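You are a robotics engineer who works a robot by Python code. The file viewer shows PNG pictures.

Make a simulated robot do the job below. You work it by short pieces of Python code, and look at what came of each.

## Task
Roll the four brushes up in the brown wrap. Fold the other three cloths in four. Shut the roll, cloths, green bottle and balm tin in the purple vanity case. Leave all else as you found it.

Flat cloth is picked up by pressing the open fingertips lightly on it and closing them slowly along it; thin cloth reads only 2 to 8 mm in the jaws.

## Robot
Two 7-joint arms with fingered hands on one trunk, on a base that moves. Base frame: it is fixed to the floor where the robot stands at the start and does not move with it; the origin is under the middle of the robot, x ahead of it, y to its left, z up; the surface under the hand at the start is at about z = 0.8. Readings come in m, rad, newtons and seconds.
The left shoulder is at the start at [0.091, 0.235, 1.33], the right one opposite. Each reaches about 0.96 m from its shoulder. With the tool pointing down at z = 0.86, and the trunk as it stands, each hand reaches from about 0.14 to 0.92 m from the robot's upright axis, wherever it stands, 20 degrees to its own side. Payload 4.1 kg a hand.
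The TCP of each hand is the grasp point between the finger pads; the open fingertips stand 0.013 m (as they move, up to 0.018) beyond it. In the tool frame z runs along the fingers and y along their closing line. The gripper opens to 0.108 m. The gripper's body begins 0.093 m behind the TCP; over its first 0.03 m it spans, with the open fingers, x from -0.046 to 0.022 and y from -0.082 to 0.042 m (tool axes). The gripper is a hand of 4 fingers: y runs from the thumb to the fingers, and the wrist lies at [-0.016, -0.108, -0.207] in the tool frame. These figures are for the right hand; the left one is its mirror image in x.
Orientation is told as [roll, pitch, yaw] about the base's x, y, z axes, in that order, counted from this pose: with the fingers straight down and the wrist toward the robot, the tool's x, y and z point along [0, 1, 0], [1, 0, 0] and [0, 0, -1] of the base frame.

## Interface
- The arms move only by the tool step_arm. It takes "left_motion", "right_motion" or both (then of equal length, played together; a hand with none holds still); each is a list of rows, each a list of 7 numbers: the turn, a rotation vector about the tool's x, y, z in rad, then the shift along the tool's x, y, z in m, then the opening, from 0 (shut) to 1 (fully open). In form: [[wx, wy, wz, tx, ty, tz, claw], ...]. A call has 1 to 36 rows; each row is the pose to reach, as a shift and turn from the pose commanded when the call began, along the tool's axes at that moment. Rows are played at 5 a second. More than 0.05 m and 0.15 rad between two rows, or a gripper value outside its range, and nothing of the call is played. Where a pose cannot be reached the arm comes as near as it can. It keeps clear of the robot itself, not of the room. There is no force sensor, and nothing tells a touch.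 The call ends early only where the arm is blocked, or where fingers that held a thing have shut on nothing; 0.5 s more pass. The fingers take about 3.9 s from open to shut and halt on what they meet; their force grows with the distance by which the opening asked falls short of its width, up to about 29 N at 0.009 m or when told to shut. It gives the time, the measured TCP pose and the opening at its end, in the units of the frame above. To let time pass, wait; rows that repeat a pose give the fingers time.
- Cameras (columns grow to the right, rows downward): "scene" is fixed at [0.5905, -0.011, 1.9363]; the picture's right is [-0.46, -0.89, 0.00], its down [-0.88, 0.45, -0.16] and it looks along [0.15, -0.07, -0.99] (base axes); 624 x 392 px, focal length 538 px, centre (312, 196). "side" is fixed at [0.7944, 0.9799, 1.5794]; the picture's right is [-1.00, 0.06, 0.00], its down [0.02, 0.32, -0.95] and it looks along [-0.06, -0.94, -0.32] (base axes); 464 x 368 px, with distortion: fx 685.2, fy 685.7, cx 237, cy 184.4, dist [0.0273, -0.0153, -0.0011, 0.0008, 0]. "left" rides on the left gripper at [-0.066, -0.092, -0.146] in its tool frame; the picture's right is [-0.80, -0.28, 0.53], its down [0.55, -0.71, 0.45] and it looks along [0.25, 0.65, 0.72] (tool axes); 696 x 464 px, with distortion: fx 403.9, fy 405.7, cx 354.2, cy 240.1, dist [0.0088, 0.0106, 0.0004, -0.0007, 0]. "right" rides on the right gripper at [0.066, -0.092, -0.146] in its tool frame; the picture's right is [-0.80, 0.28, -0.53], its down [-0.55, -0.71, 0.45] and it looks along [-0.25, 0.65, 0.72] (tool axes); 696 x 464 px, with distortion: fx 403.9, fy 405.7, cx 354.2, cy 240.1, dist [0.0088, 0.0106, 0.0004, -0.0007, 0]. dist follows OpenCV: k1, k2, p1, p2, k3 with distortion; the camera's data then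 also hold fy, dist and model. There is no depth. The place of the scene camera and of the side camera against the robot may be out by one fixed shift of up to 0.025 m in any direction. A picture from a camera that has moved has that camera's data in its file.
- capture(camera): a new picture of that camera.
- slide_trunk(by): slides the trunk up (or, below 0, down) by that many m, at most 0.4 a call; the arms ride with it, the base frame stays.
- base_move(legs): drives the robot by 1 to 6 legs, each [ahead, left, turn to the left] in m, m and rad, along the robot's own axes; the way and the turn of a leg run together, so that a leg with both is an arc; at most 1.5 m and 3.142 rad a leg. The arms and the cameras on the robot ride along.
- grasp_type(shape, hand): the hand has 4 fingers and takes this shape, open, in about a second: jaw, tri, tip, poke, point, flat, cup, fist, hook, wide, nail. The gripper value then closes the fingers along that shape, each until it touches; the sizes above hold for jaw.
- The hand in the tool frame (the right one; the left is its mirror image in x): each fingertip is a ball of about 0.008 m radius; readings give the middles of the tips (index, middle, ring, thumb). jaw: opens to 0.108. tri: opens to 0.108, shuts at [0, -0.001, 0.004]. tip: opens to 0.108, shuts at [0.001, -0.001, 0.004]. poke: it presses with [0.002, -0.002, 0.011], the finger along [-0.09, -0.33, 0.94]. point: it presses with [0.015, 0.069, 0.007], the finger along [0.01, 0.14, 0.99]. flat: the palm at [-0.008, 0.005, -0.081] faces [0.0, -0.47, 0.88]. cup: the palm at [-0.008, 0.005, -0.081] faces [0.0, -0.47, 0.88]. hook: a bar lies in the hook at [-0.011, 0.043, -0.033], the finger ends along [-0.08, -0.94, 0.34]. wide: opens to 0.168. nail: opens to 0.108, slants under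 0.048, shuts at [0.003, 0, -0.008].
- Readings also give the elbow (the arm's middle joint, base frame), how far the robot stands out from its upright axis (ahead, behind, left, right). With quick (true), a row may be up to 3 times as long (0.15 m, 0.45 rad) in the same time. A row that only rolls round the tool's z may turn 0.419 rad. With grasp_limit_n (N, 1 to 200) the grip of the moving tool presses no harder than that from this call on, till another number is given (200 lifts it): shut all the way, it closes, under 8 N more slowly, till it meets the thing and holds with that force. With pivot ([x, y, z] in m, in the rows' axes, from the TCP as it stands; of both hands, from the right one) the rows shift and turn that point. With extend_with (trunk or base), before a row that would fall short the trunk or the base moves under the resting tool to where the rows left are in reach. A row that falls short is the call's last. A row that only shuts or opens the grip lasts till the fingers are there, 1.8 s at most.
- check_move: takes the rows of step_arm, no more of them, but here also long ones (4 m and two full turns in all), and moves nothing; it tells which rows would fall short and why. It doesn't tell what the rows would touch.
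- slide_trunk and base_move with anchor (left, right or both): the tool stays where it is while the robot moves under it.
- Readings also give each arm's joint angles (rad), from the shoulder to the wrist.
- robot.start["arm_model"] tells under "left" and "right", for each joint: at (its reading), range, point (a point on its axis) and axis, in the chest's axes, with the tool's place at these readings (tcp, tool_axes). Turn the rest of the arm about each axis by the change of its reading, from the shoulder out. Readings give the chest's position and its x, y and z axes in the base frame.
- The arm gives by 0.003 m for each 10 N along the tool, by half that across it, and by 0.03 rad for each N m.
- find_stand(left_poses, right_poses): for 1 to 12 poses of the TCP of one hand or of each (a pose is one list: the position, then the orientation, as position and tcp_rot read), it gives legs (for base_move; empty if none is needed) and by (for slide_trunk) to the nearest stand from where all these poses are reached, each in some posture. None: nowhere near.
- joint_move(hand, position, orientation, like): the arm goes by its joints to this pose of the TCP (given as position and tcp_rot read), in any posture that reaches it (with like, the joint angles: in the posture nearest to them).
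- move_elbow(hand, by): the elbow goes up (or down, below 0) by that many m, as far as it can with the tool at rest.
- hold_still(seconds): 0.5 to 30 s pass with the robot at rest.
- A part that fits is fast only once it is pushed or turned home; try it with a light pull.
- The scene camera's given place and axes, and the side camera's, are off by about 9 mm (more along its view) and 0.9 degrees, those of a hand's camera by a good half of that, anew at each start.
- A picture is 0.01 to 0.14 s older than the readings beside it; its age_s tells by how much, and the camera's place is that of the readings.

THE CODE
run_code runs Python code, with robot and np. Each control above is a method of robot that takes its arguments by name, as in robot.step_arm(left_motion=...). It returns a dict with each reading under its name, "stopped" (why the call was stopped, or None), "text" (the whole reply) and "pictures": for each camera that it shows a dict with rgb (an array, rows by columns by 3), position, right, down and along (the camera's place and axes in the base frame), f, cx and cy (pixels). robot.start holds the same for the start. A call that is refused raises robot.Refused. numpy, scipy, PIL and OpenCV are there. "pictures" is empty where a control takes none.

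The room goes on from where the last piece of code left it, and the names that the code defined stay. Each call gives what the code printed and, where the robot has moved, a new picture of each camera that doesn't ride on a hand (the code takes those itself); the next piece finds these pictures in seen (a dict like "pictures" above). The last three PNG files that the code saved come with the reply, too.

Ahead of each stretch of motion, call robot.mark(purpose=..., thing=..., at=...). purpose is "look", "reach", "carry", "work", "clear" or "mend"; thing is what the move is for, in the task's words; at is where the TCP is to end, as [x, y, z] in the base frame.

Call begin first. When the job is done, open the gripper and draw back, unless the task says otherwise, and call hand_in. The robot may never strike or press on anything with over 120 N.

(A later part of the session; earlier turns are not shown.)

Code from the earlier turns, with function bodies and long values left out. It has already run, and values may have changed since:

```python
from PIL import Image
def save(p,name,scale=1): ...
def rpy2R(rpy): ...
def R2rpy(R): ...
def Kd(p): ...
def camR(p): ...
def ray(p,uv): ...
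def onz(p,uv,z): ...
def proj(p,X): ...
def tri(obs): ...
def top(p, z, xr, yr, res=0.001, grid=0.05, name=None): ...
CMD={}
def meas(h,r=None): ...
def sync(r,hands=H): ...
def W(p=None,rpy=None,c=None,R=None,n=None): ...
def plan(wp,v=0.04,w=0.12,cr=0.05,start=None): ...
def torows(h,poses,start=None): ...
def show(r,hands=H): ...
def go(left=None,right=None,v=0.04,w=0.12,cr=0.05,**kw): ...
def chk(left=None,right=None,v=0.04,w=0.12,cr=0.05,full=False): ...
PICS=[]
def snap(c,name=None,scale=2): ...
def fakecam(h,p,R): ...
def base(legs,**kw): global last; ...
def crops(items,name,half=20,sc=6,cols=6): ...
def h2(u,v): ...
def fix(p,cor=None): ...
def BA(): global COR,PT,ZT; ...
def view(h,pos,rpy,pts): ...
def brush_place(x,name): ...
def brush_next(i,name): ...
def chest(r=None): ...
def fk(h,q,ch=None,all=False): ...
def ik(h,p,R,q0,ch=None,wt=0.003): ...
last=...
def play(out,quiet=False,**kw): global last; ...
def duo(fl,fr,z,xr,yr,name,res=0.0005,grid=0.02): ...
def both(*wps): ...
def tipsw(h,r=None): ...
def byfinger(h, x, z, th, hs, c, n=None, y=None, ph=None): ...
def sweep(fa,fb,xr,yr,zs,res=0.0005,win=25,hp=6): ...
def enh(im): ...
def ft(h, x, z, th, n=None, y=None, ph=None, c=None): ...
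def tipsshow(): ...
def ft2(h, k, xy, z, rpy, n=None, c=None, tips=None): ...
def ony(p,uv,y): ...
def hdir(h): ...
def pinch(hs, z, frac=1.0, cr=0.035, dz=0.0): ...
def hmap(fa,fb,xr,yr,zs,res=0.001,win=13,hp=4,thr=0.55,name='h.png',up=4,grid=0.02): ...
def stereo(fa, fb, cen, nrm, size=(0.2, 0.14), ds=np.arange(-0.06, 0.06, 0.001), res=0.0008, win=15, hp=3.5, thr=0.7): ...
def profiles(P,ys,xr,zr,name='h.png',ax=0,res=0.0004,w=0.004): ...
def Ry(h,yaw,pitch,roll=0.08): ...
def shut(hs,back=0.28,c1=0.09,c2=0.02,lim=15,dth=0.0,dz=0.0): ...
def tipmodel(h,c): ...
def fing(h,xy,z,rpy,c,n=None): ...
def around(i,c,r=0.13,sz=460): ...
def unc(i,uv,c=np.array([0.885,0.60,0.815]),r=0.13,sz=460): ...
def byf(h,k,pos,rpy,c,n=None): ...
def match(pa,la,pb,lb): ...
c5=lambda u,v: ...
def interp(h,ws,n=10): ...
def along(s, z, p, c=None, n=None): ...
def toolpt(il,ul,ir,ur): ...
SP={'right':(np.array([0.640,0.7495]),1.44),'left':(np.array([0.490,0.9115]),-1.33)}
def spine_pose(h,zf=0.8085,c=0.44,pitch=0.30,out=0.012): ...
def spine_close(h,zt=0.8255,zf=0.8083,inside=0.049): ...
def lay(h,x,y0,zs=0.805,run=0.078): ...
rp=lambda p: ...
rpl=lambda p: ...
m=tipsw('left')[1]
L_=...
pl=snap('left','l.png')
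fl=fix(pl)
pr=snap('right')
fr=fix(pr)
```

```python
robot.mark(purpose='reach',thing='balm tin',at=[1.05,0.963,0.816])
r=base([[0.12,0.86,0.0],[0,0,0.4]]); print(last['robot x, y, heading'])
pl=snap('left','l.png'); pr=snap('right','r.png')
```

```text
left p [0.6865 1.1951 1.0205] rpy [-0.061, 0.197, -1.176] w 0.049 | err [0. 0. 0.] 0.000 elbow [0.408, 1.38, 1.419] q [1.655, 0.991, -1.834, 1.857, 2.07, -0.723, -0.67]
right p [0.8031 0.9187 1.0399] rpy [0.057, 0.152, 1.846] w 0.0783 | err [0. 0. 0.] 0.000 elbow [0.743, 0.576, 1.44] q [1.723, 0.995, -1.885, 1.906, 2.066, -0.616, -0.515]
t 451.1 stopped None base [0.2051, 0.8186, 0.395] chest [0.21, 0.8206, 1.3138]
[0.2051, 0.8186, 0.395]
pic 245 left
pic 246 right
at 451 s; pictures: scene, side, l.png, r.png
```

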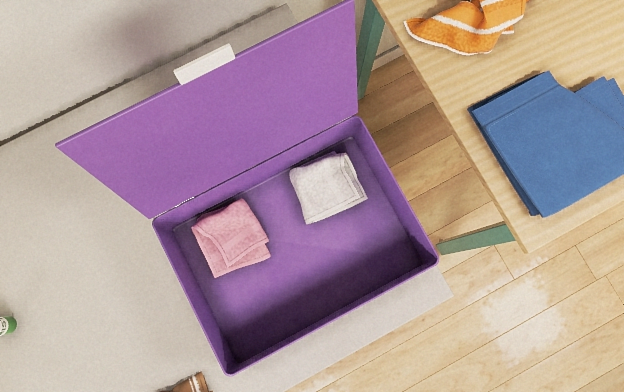

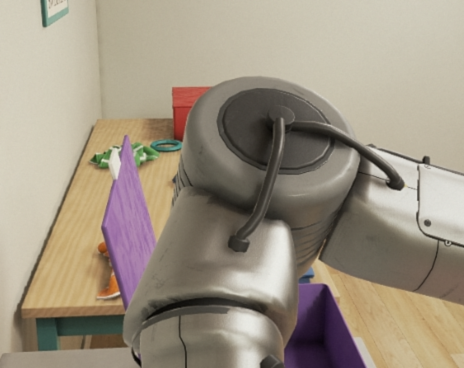

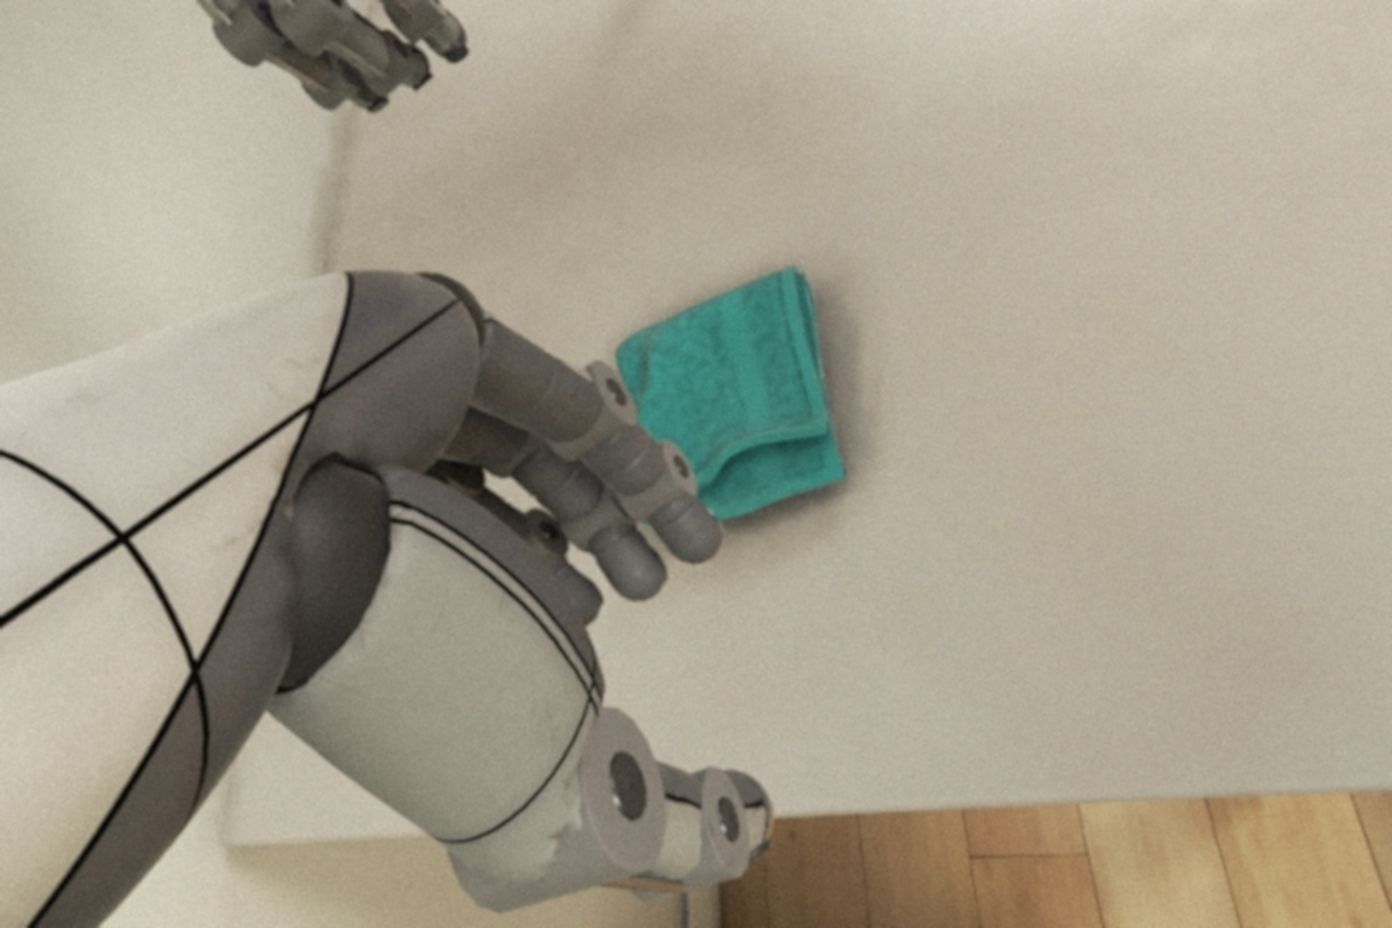

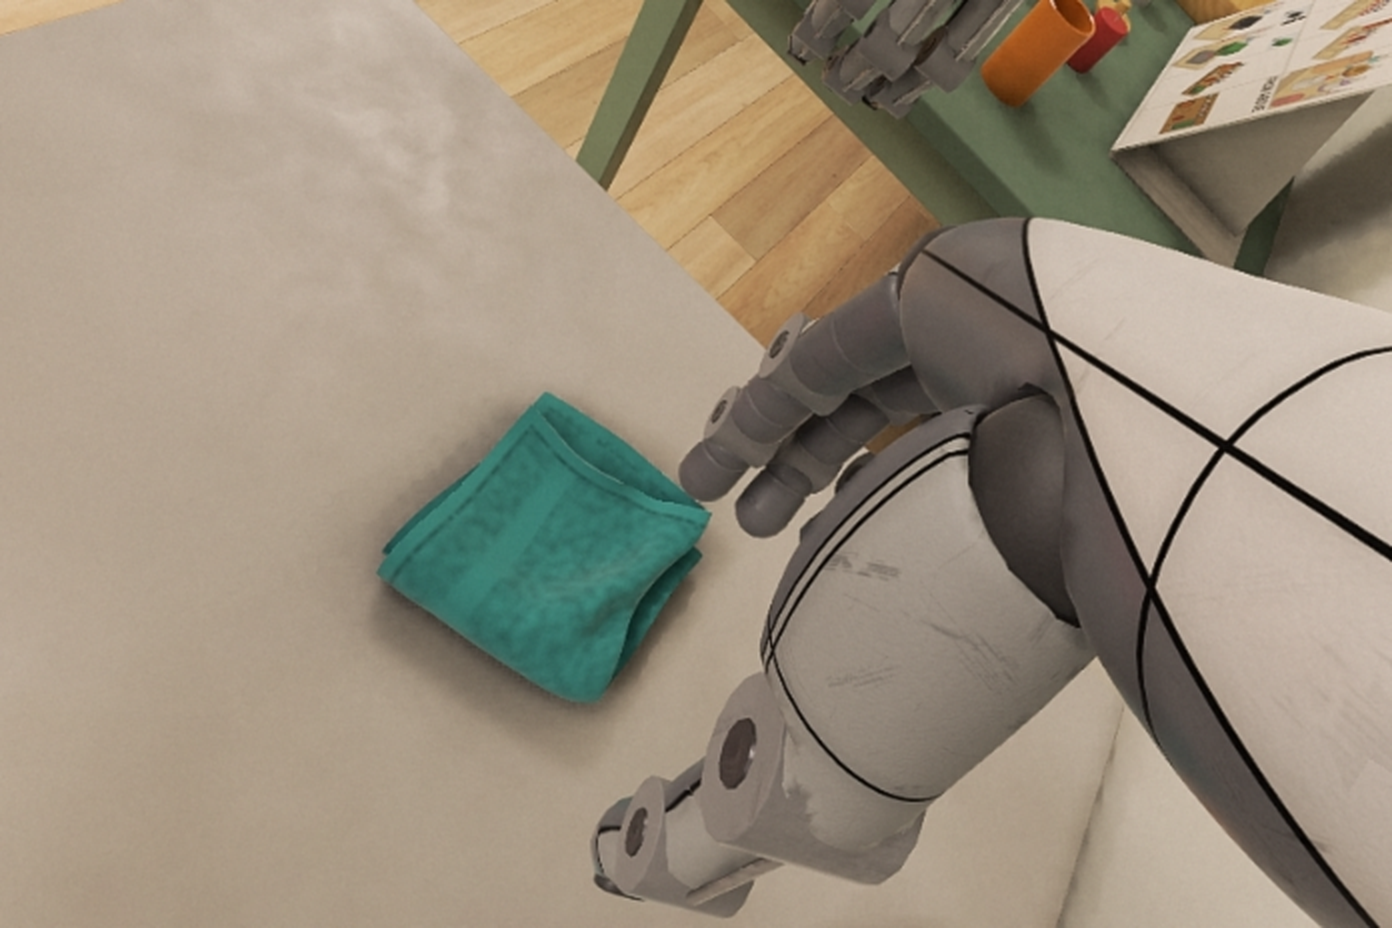

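```python
fl=fix(pl); fr=fix(pr)
print([onz(fr,h2(*u),0.812).round(4).tolist() for u in [(377,573),(460,633),(540,688),(590,703)]])
print([onz(fl,h2(*u),0.82).round(4).tolist() for u in [(793,266),(700,303),(625,340)]])
Z=hmap(fl,fr,(0.68,0.86),(0.91,1.10),np.arange(0.80,0.86,0.001),up=4,win=13)
TIN=np.array([1.050,0.963,0.8175])
for ro,ya in [(-0.35,1.1),(-0.45,1.15),(-0.55,1.2)]:
    Rt=rpy2R((ro,0,ya))
    r=chk(None,[W((0.92,0.93,0.96),(ro*0.6,0.05,1.45),c=0.8),W(TIN-Rt[:,2]*0.085,R=Rt),W(TIN,R=Rt)])
```

```text
[[0.7146, 0.9369, 0.812], [0.7611, 0.9436, 0.812], [0.8065, 0.9513, 0.812], [0.8297, 0.963, 0.812]]
[[0.7178, 0.9414, 0.82], [0.7765, 0.9486, 0.82], [0.8274, 0.9601, 0.82]]
11 rows: every row is in reach
right fingertips at the last pose, as now bent (base frame): [[1.063, 1.008, 0.81], [1.078, 1.0, 0.817], [1.093, 0.993, 0.827], [1.034, 0.922, 0.817]]
11 rows: every row is in reach
right fingertips at the last pose, as now bent (base frame): [[1.062, 1.008, 0.809], [1.076, 1.001, 0.818], [1.091, 0.996, 0.83], [1.036, 0.921, 0.817]]
12 rows: every row is in reach
right fingertips at the last pose, as now bent (base frame): [[1.061, 1.008, 0.809], [1.074, 1.003, 0.819], [1.088, 0.999, 0.833], [1.038, 0.92, 0.818]]
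at 451 s; pictures: scene, side, h.png
```

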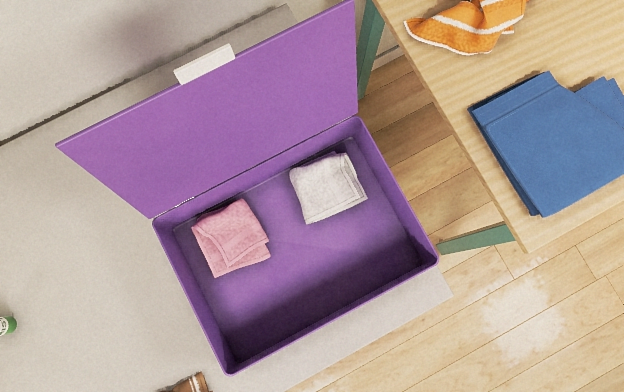

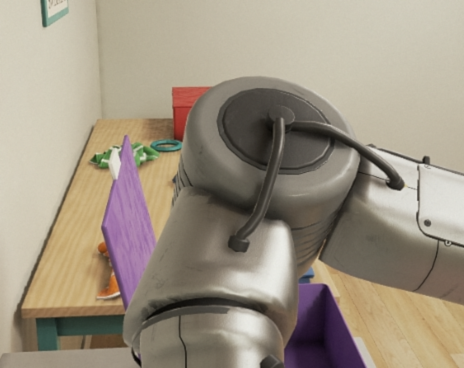

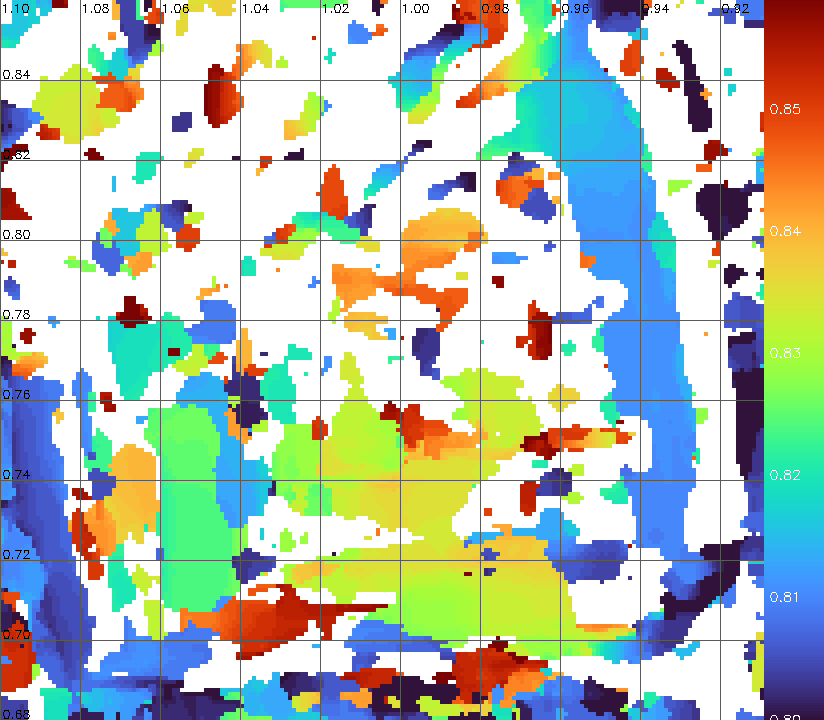

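```python
Rt=rpy2R((-0.40,0,1.22))
R_=[W((0.92,0.93,0.97),(-0.22,0.05,1.48),c=0.8),W(TIN-Rt[:,2]*0.075,R=Rt)]
L_=[W((0.72,1.12,0.97),(-0.06,0.22,-1.3),c=0.48),W((0.755,1.04,0.92),(-0.06,0.27,-1.42))]
r=chk(L_,R_)
if 'every row' in r['text']:
    go(left=L_,right=R_,v=0.035,quiet=True); print(last['right_elbow'])
    pl=snap('left','l.png'); pr=snap('right','r.png'); fr=fix(pr)
    top(fr,0.826,(0.99,1.11),(0.90,1.03),res=0.0002,grid=0.01,name='t.png')
```

```text
9 rows: every row is in reach
left fingertips at the last pose, as now bent (base frame): [[0.75, 1.008, 0.908], [0.769, 1.011, 0.906], [0.787, 1.013, 0.909], [0.752, 1.074, 0.926]]
right fingertips at the last pose, as now bent (base frame): [[1.031, 1.019, 0.879], [1.046, 1.013, 0.887], [1.062, 1.009, 0.898], [1.012, 0.93, 0.886]]
[0.752, 0.635, 1.236]
pic 247 left
pic 248 right
at 454 s; pictures: scene, side, l.png, r.png, t.png
```

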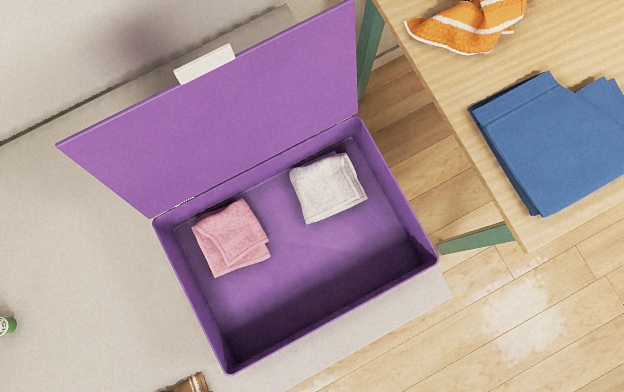

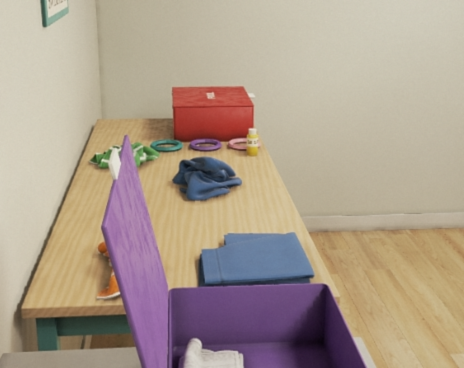

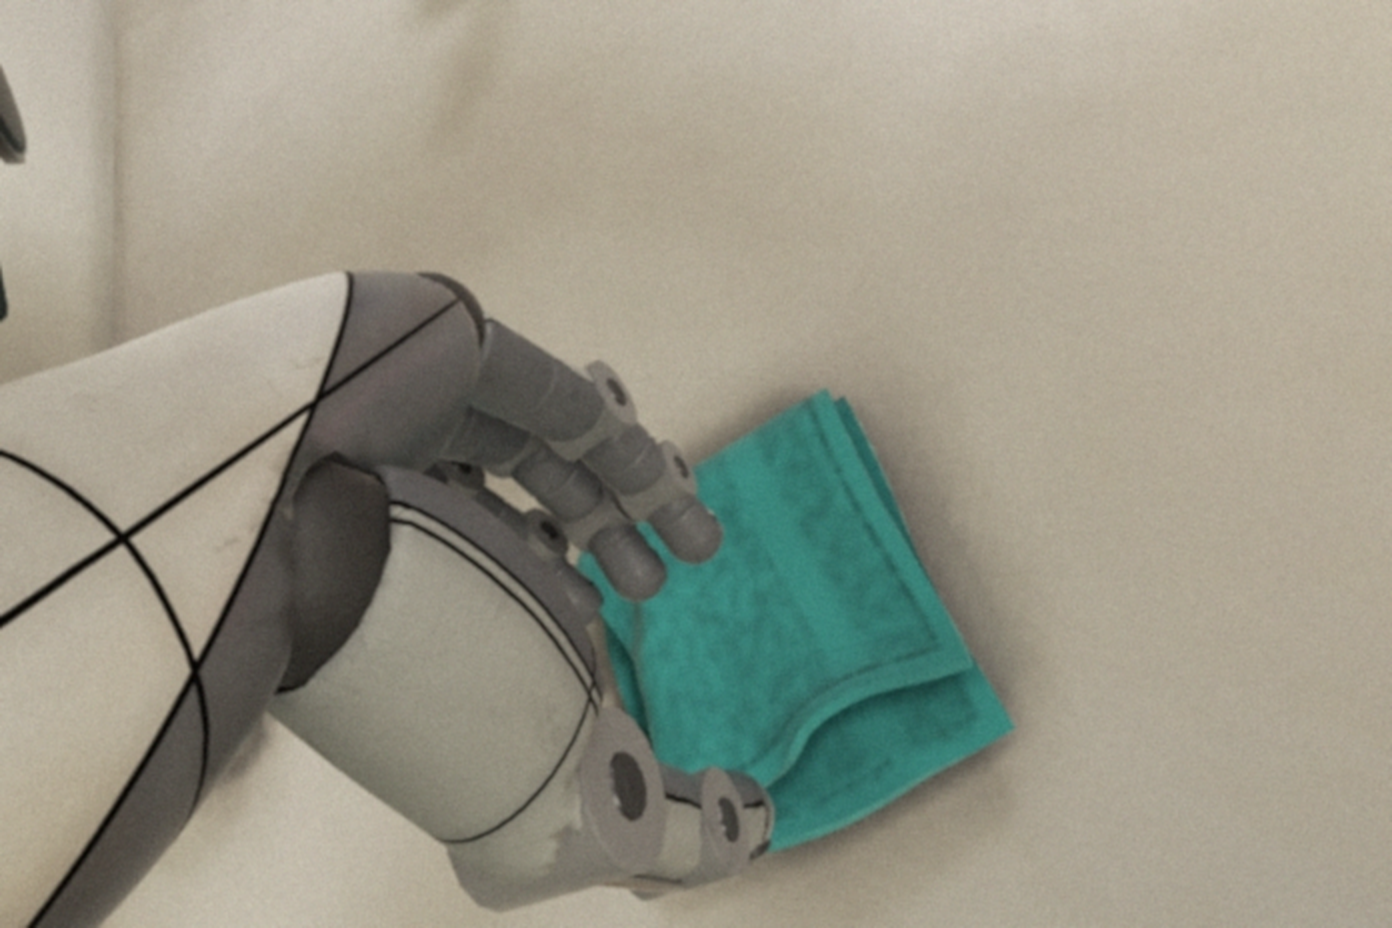

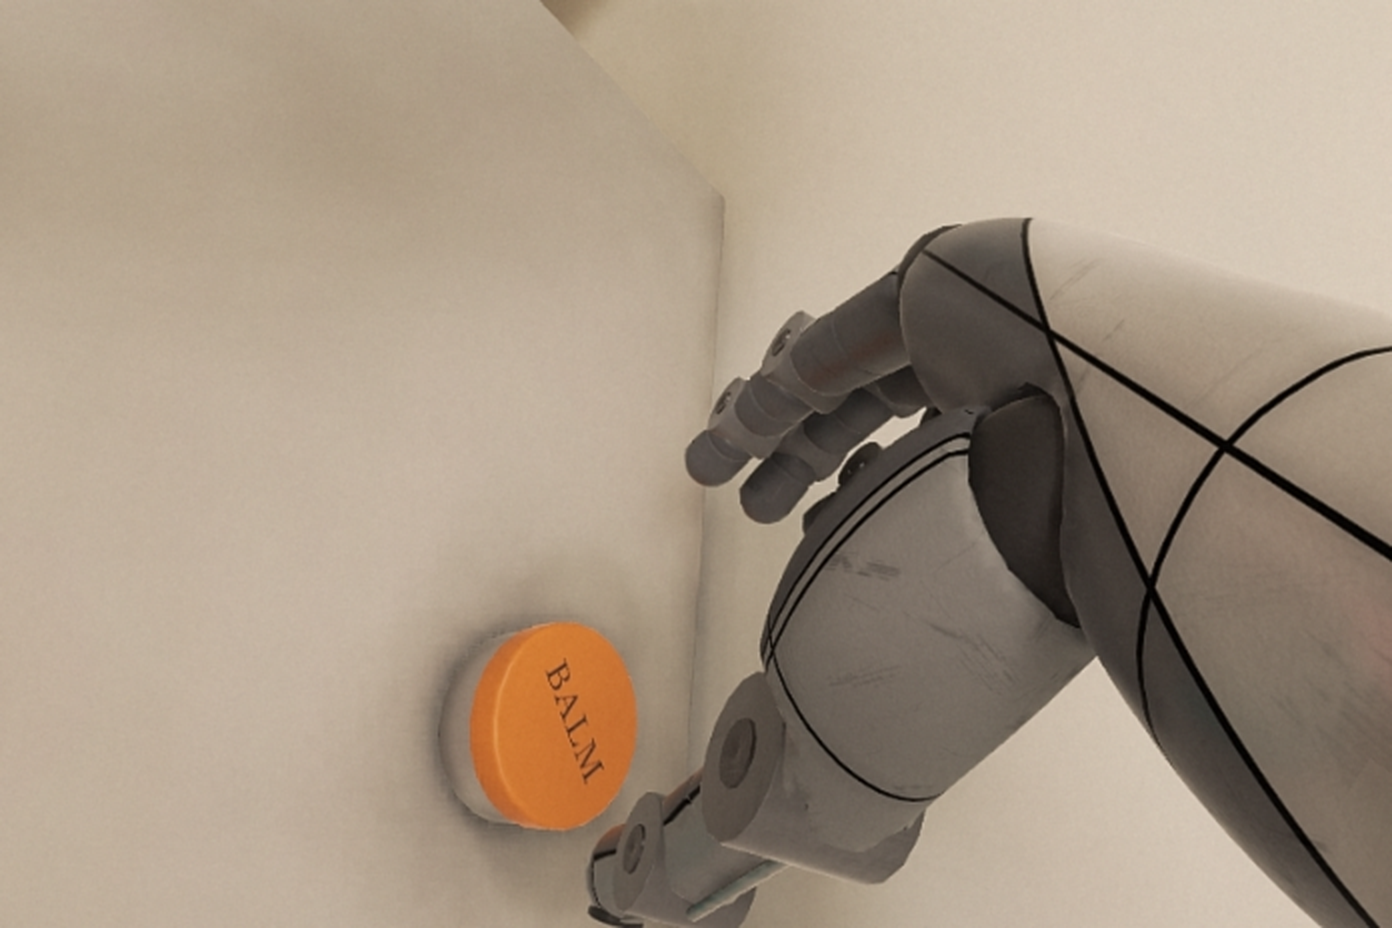

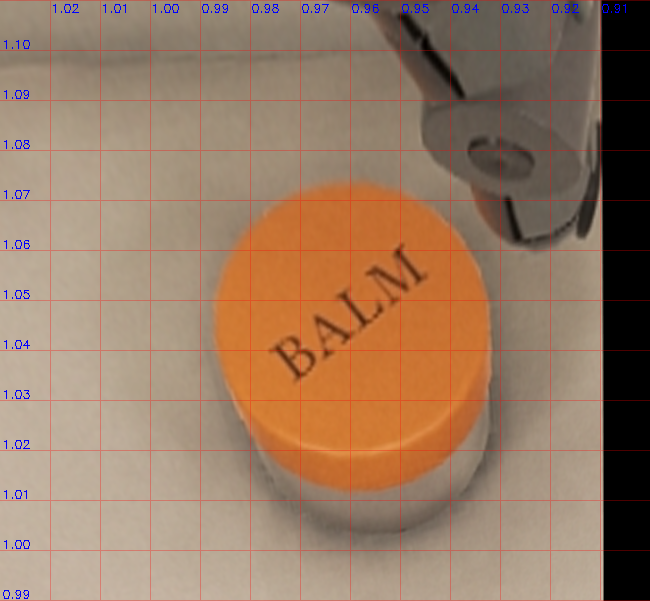

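```python
print(onz(fr,h2(441,735),0.80),onz(fr,h2(700,550),0.80))
TIN=np.array([1.047,0.961,0.8172])
robot.mark(purpose='reach',thing='balm tin',at=list(TIN))
go(right=[W(TIN-Rt[:,2]*0.035,c=0.78),W(TIN,c=0.72),W(TIN,c=0.38,n=6),W(TIN,c=0.38,n=2)],v=0.015,cr=0.06,quiet=True,grasp_limit_n=12); tipsshow(); print(last['right_width'])
pr=snap('right','r.png')
```

```text
[1.0232 0.9531 0.8   ] [1.1288 1.0449 0.8   ]
left [[0.7505, 1.0087, 0.9077], [0.7687, 1.0113, 0.9049], [0.787, 1.0136, 0.9097], [0.7522, 1.0734, 0.9264]] dz -0.0002
right [[1.0505, 0.9958, 0.8102], [1.0676, 0.9905, 0.8177], [1.0779, 0.9804, 0.8279], [1.0385, 0.9308, 0.8159]] dz 0.0005
0.049
pic 249 right
at 460 s; pictures: scene, side, r.png
```

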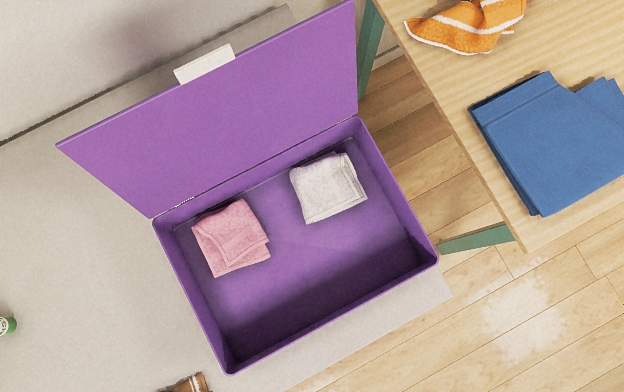

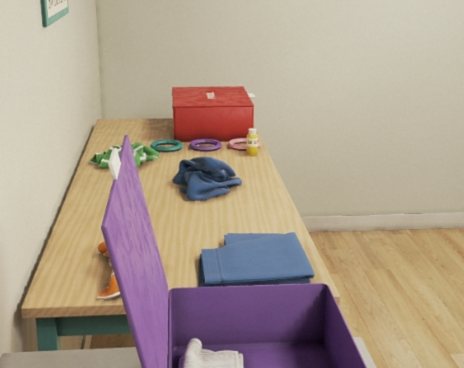

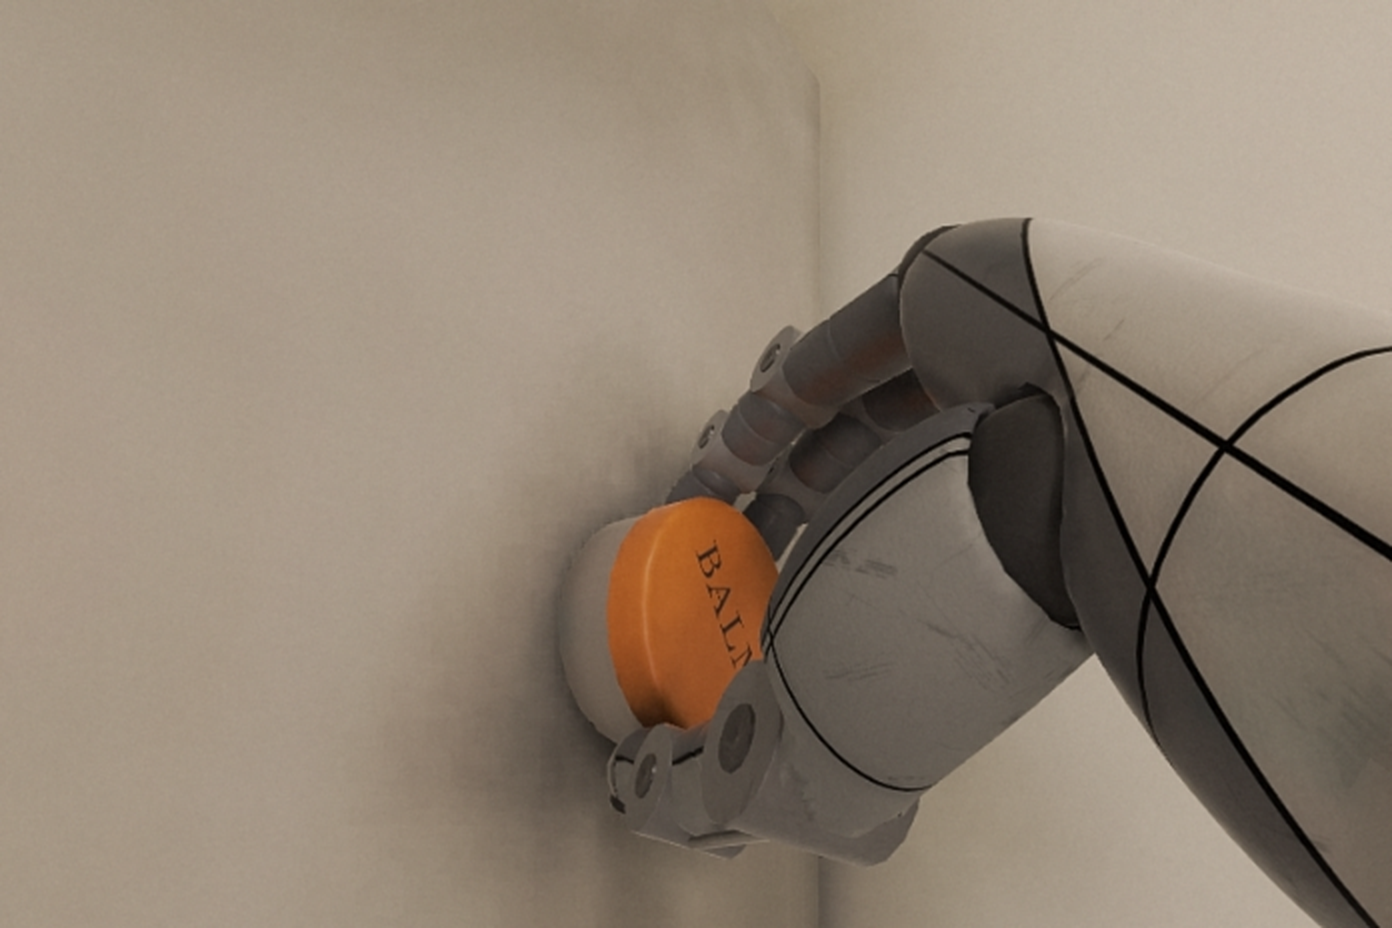

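```python
SP['left']=(np.array([0.768,0.9435]),-1.42)
R_=[W(TIN+[-0.012,0,0.05]),W((0.97,0.87,0.96),(-0.4,0,1.05)),W((0.90,0.76,1.02),(-0.4,0,0.9)),W((0.89,0.745,1.025))]
L_=[W((0.757,1.03,0.915)),W((0.761,0.99,0.895),(-0.06,0.29,-1.42)),spine_pose('left',0.85,c=0.48,out=0.016),spine_pose('left',0.818)]
r=chk(L_,R_)
if 'every row' in r['text']:
    robot.mark(purpose='reach',thing='teal cloth',at=list(spine_pose('left')['p']))
    go(left=L_,right=R_,v=0.03,quiet=True); tipsshow(); print(last['right_width'])
    pl=snap('left','l.png'); pr=snap('right','r.png')
```

```text
11 rows: every row is in reach
left fingertips at the last pose, as now bent (base frame): [[0.761, 0.928, 0.818], [0.779, 0.932, 0.816], [0.798, 0.933, 0.82], [0.763, 0.994, 0.839]]
right fingertips at the last pose, as now bent (base frame): [[0.904, 0.776, 1.018], [0.919, 0.766, 1.026], [0.926, 0.753, 1.036], [0.872, 0.719, 1.024]]
left [[0.7608, 0.9319, 0.8197], [0.7792, 0.9345, 0.8168], [0.7973, 0.9358, 0.82], [0.7639, 0.9935, 0.8375]] dz -0.0004
right [[0.9044, 0.776, 1.0177], [0.9185, 0.7663, 1.0248], [0.9256, 0.7529, 1.0356], [0.8728, 0.718, 1.0235]] dz 0.0003
0.049
pic 250 left
pic 251 right
at 464 s; pictures: scene, side, l.png, r.png
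```

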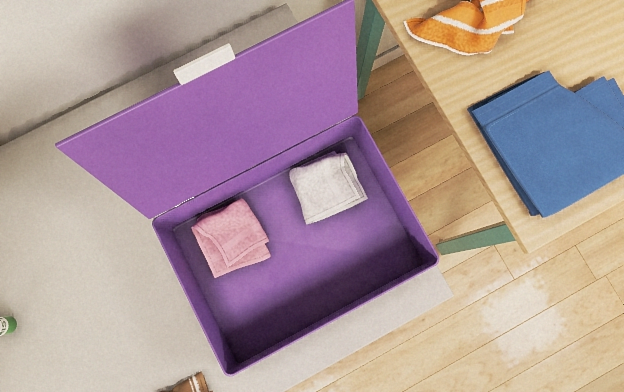

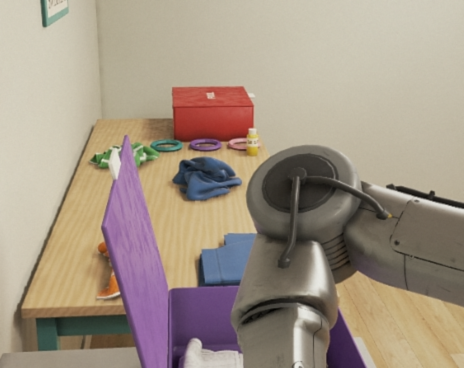

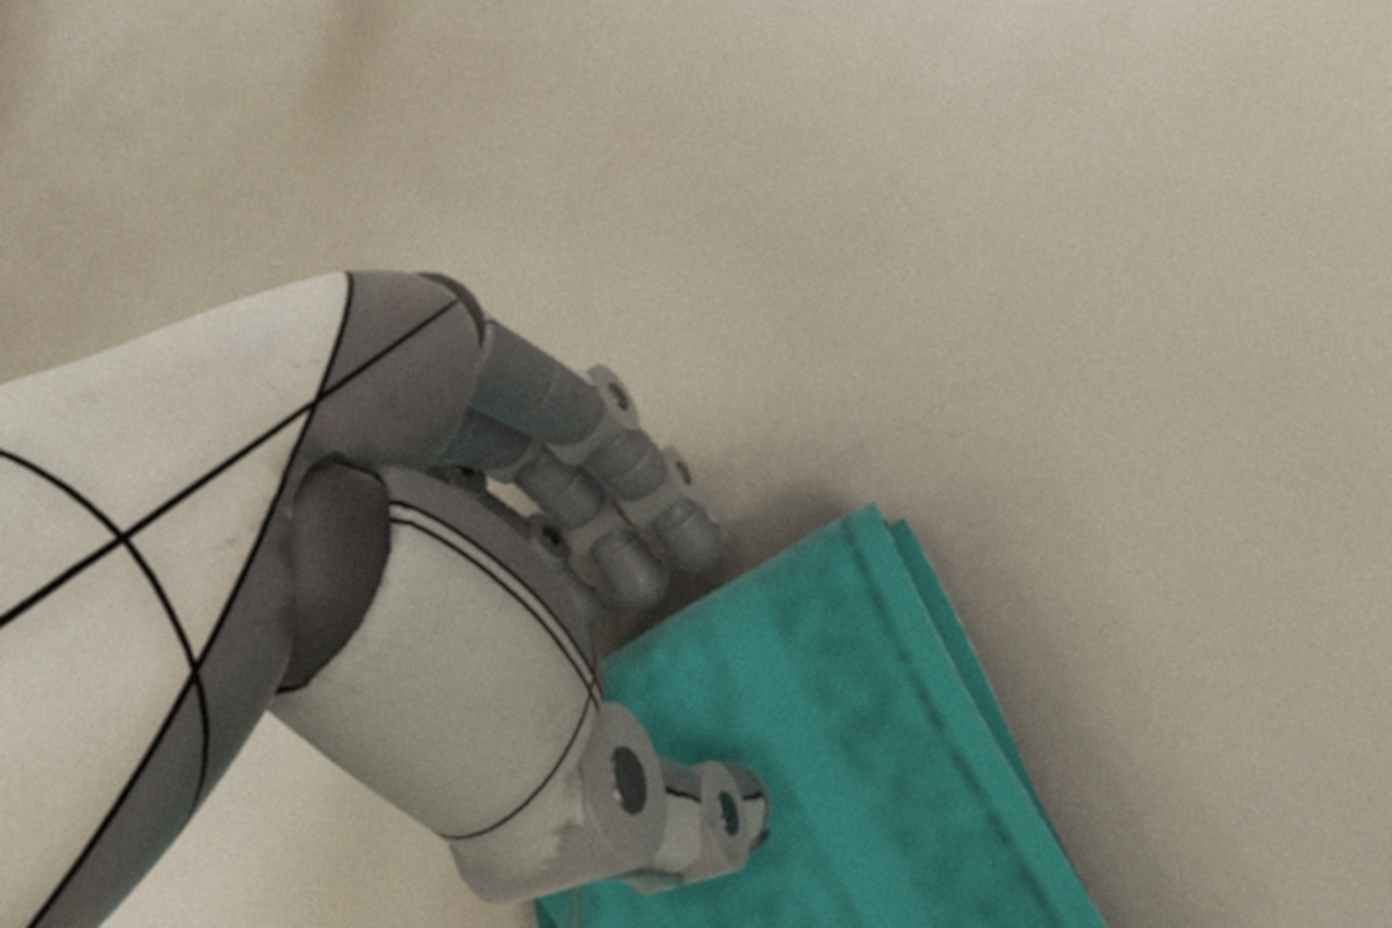

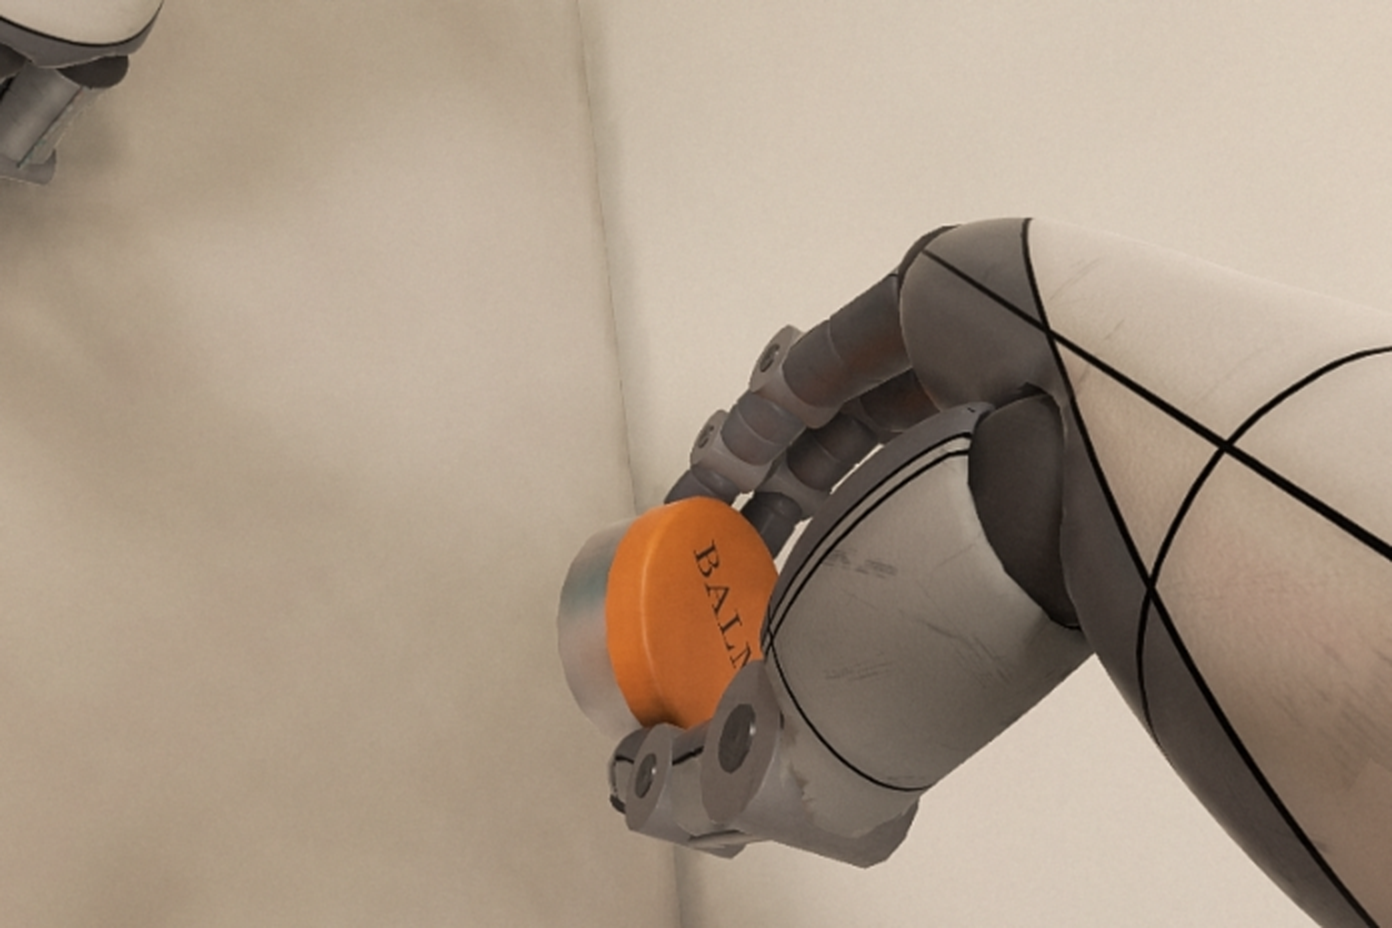

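```python
go(left=spine_close('left',zt=0.8262),v=0.008,w=0.06,cr=0.035,quiet=True,grasp_limit_n=15); tipsshow(); print(last['left_width'],last['right_width'])
if last['left_width']>0.006:
    p=CMD['left'][0]
    robot.mark(purpose='carry',thing='teal cloth',at=[0.745,0.04,0.85])
    go(left=[W(p+[-0.002,0.01,0.03],(-0.06,0.5,-1.4)),W(p+[-0.01,0.04,0.08],(-0.06,0.45,-1.35)),W((0.74,1.06,0.98),(-0.06,0.38,-1.27)),W((0.73,1.12,1.07),(-0.06,0.3,-1.175))],v=0.02,quiet=True); print(last['left_width'])
pl=snap('left','l.png')
```

```text
left [[0.7553, 0.9666, 0.8144], [0.7732, 0.9696, 0.8119], [0.7916, 0.9743, 0.8162], [0.7601, 0.9867, 0.8269]] dz -0.0003
right [[0.9043, 0.7758, 1.0178], [0.9184, 0.7661, 1.0249], [0.9255, 0.7527, 1.0357], [0.8727, 0.7178, 1.0236]] dz 0.0004
0.0118 0.049
0.0106
pic 252 left
at 472 s; pictures: scene, side, l.png
```

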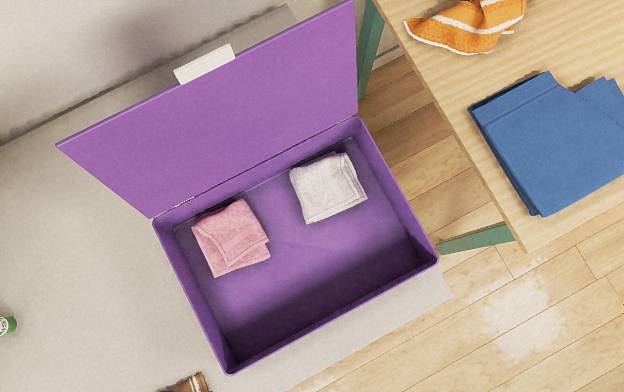

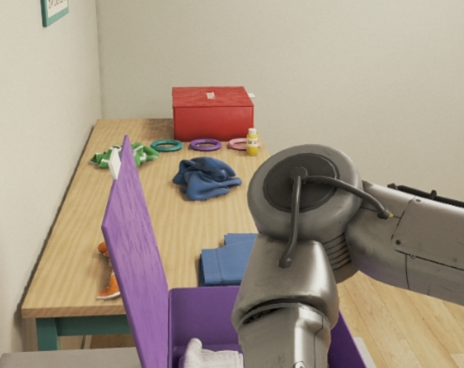

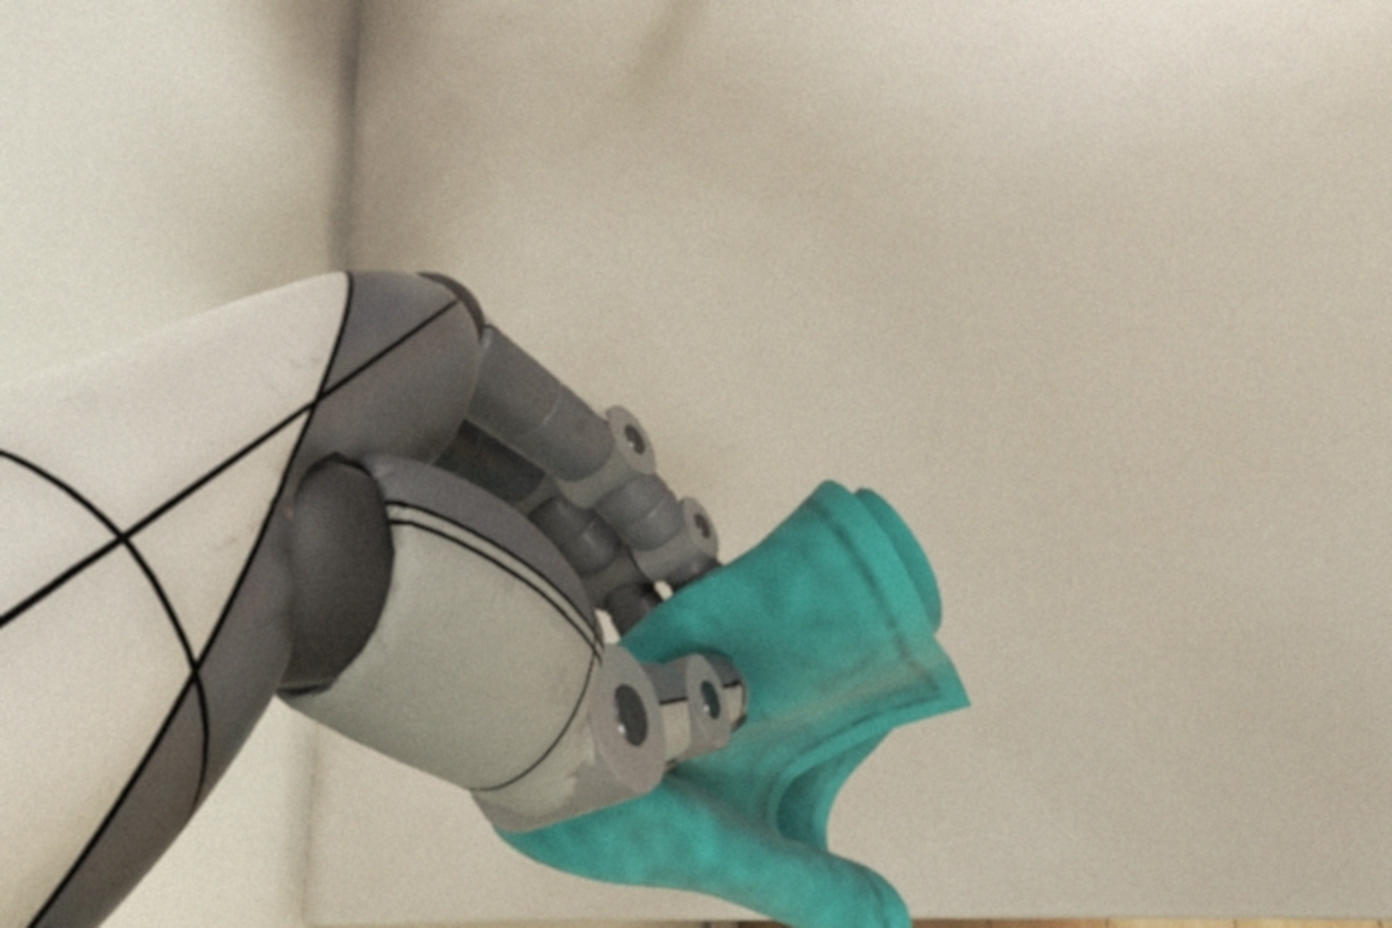

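```python
robot.mark(purpose='carry',thing='teal cloth and balm tin',at=[0.745,0.04,0.85])
r=base([[0,0,-0.395],[-0.075,-0.20,0],[0,-0.49,0]]); print(last['robot x, y, heading'],last['left_width'],last['right_width'])
pl=snap('left','l.png'); pr=snap('right','r.png')
```

```text
left p [0.7387 0.2138 1.0702] rpy [-0.061, 0.302, -1.562] w 0.0091 | err [0. 0. 0.] 0.000 elbow [0.568, 0.494, 1.458] q [1.812, 0.792, -1.843, 1.784, 2.086, -0.798, -0.478]
right p [ 0.7466 -0.1931  1.0253] rpy [-0.4, 0.002, 0.522] w 0.0486 | err [0. 0. 0.] 0.000 elbow [0.418, -0.438, 1.346] q [1.161, 1.408, -1.635, 2.218, 0.405, -0.892, 0.99]
t 478.2 stopped None base [0.142, 0.1306, 0.015] chest [0.1439, 0.1294, 1.3141]
[0.142, 0.1306, 0.015] 0.0091 0.0486
pic 253 left
pic 254 right
at 478 s; pictures: scene, side, l.png, r.png
```

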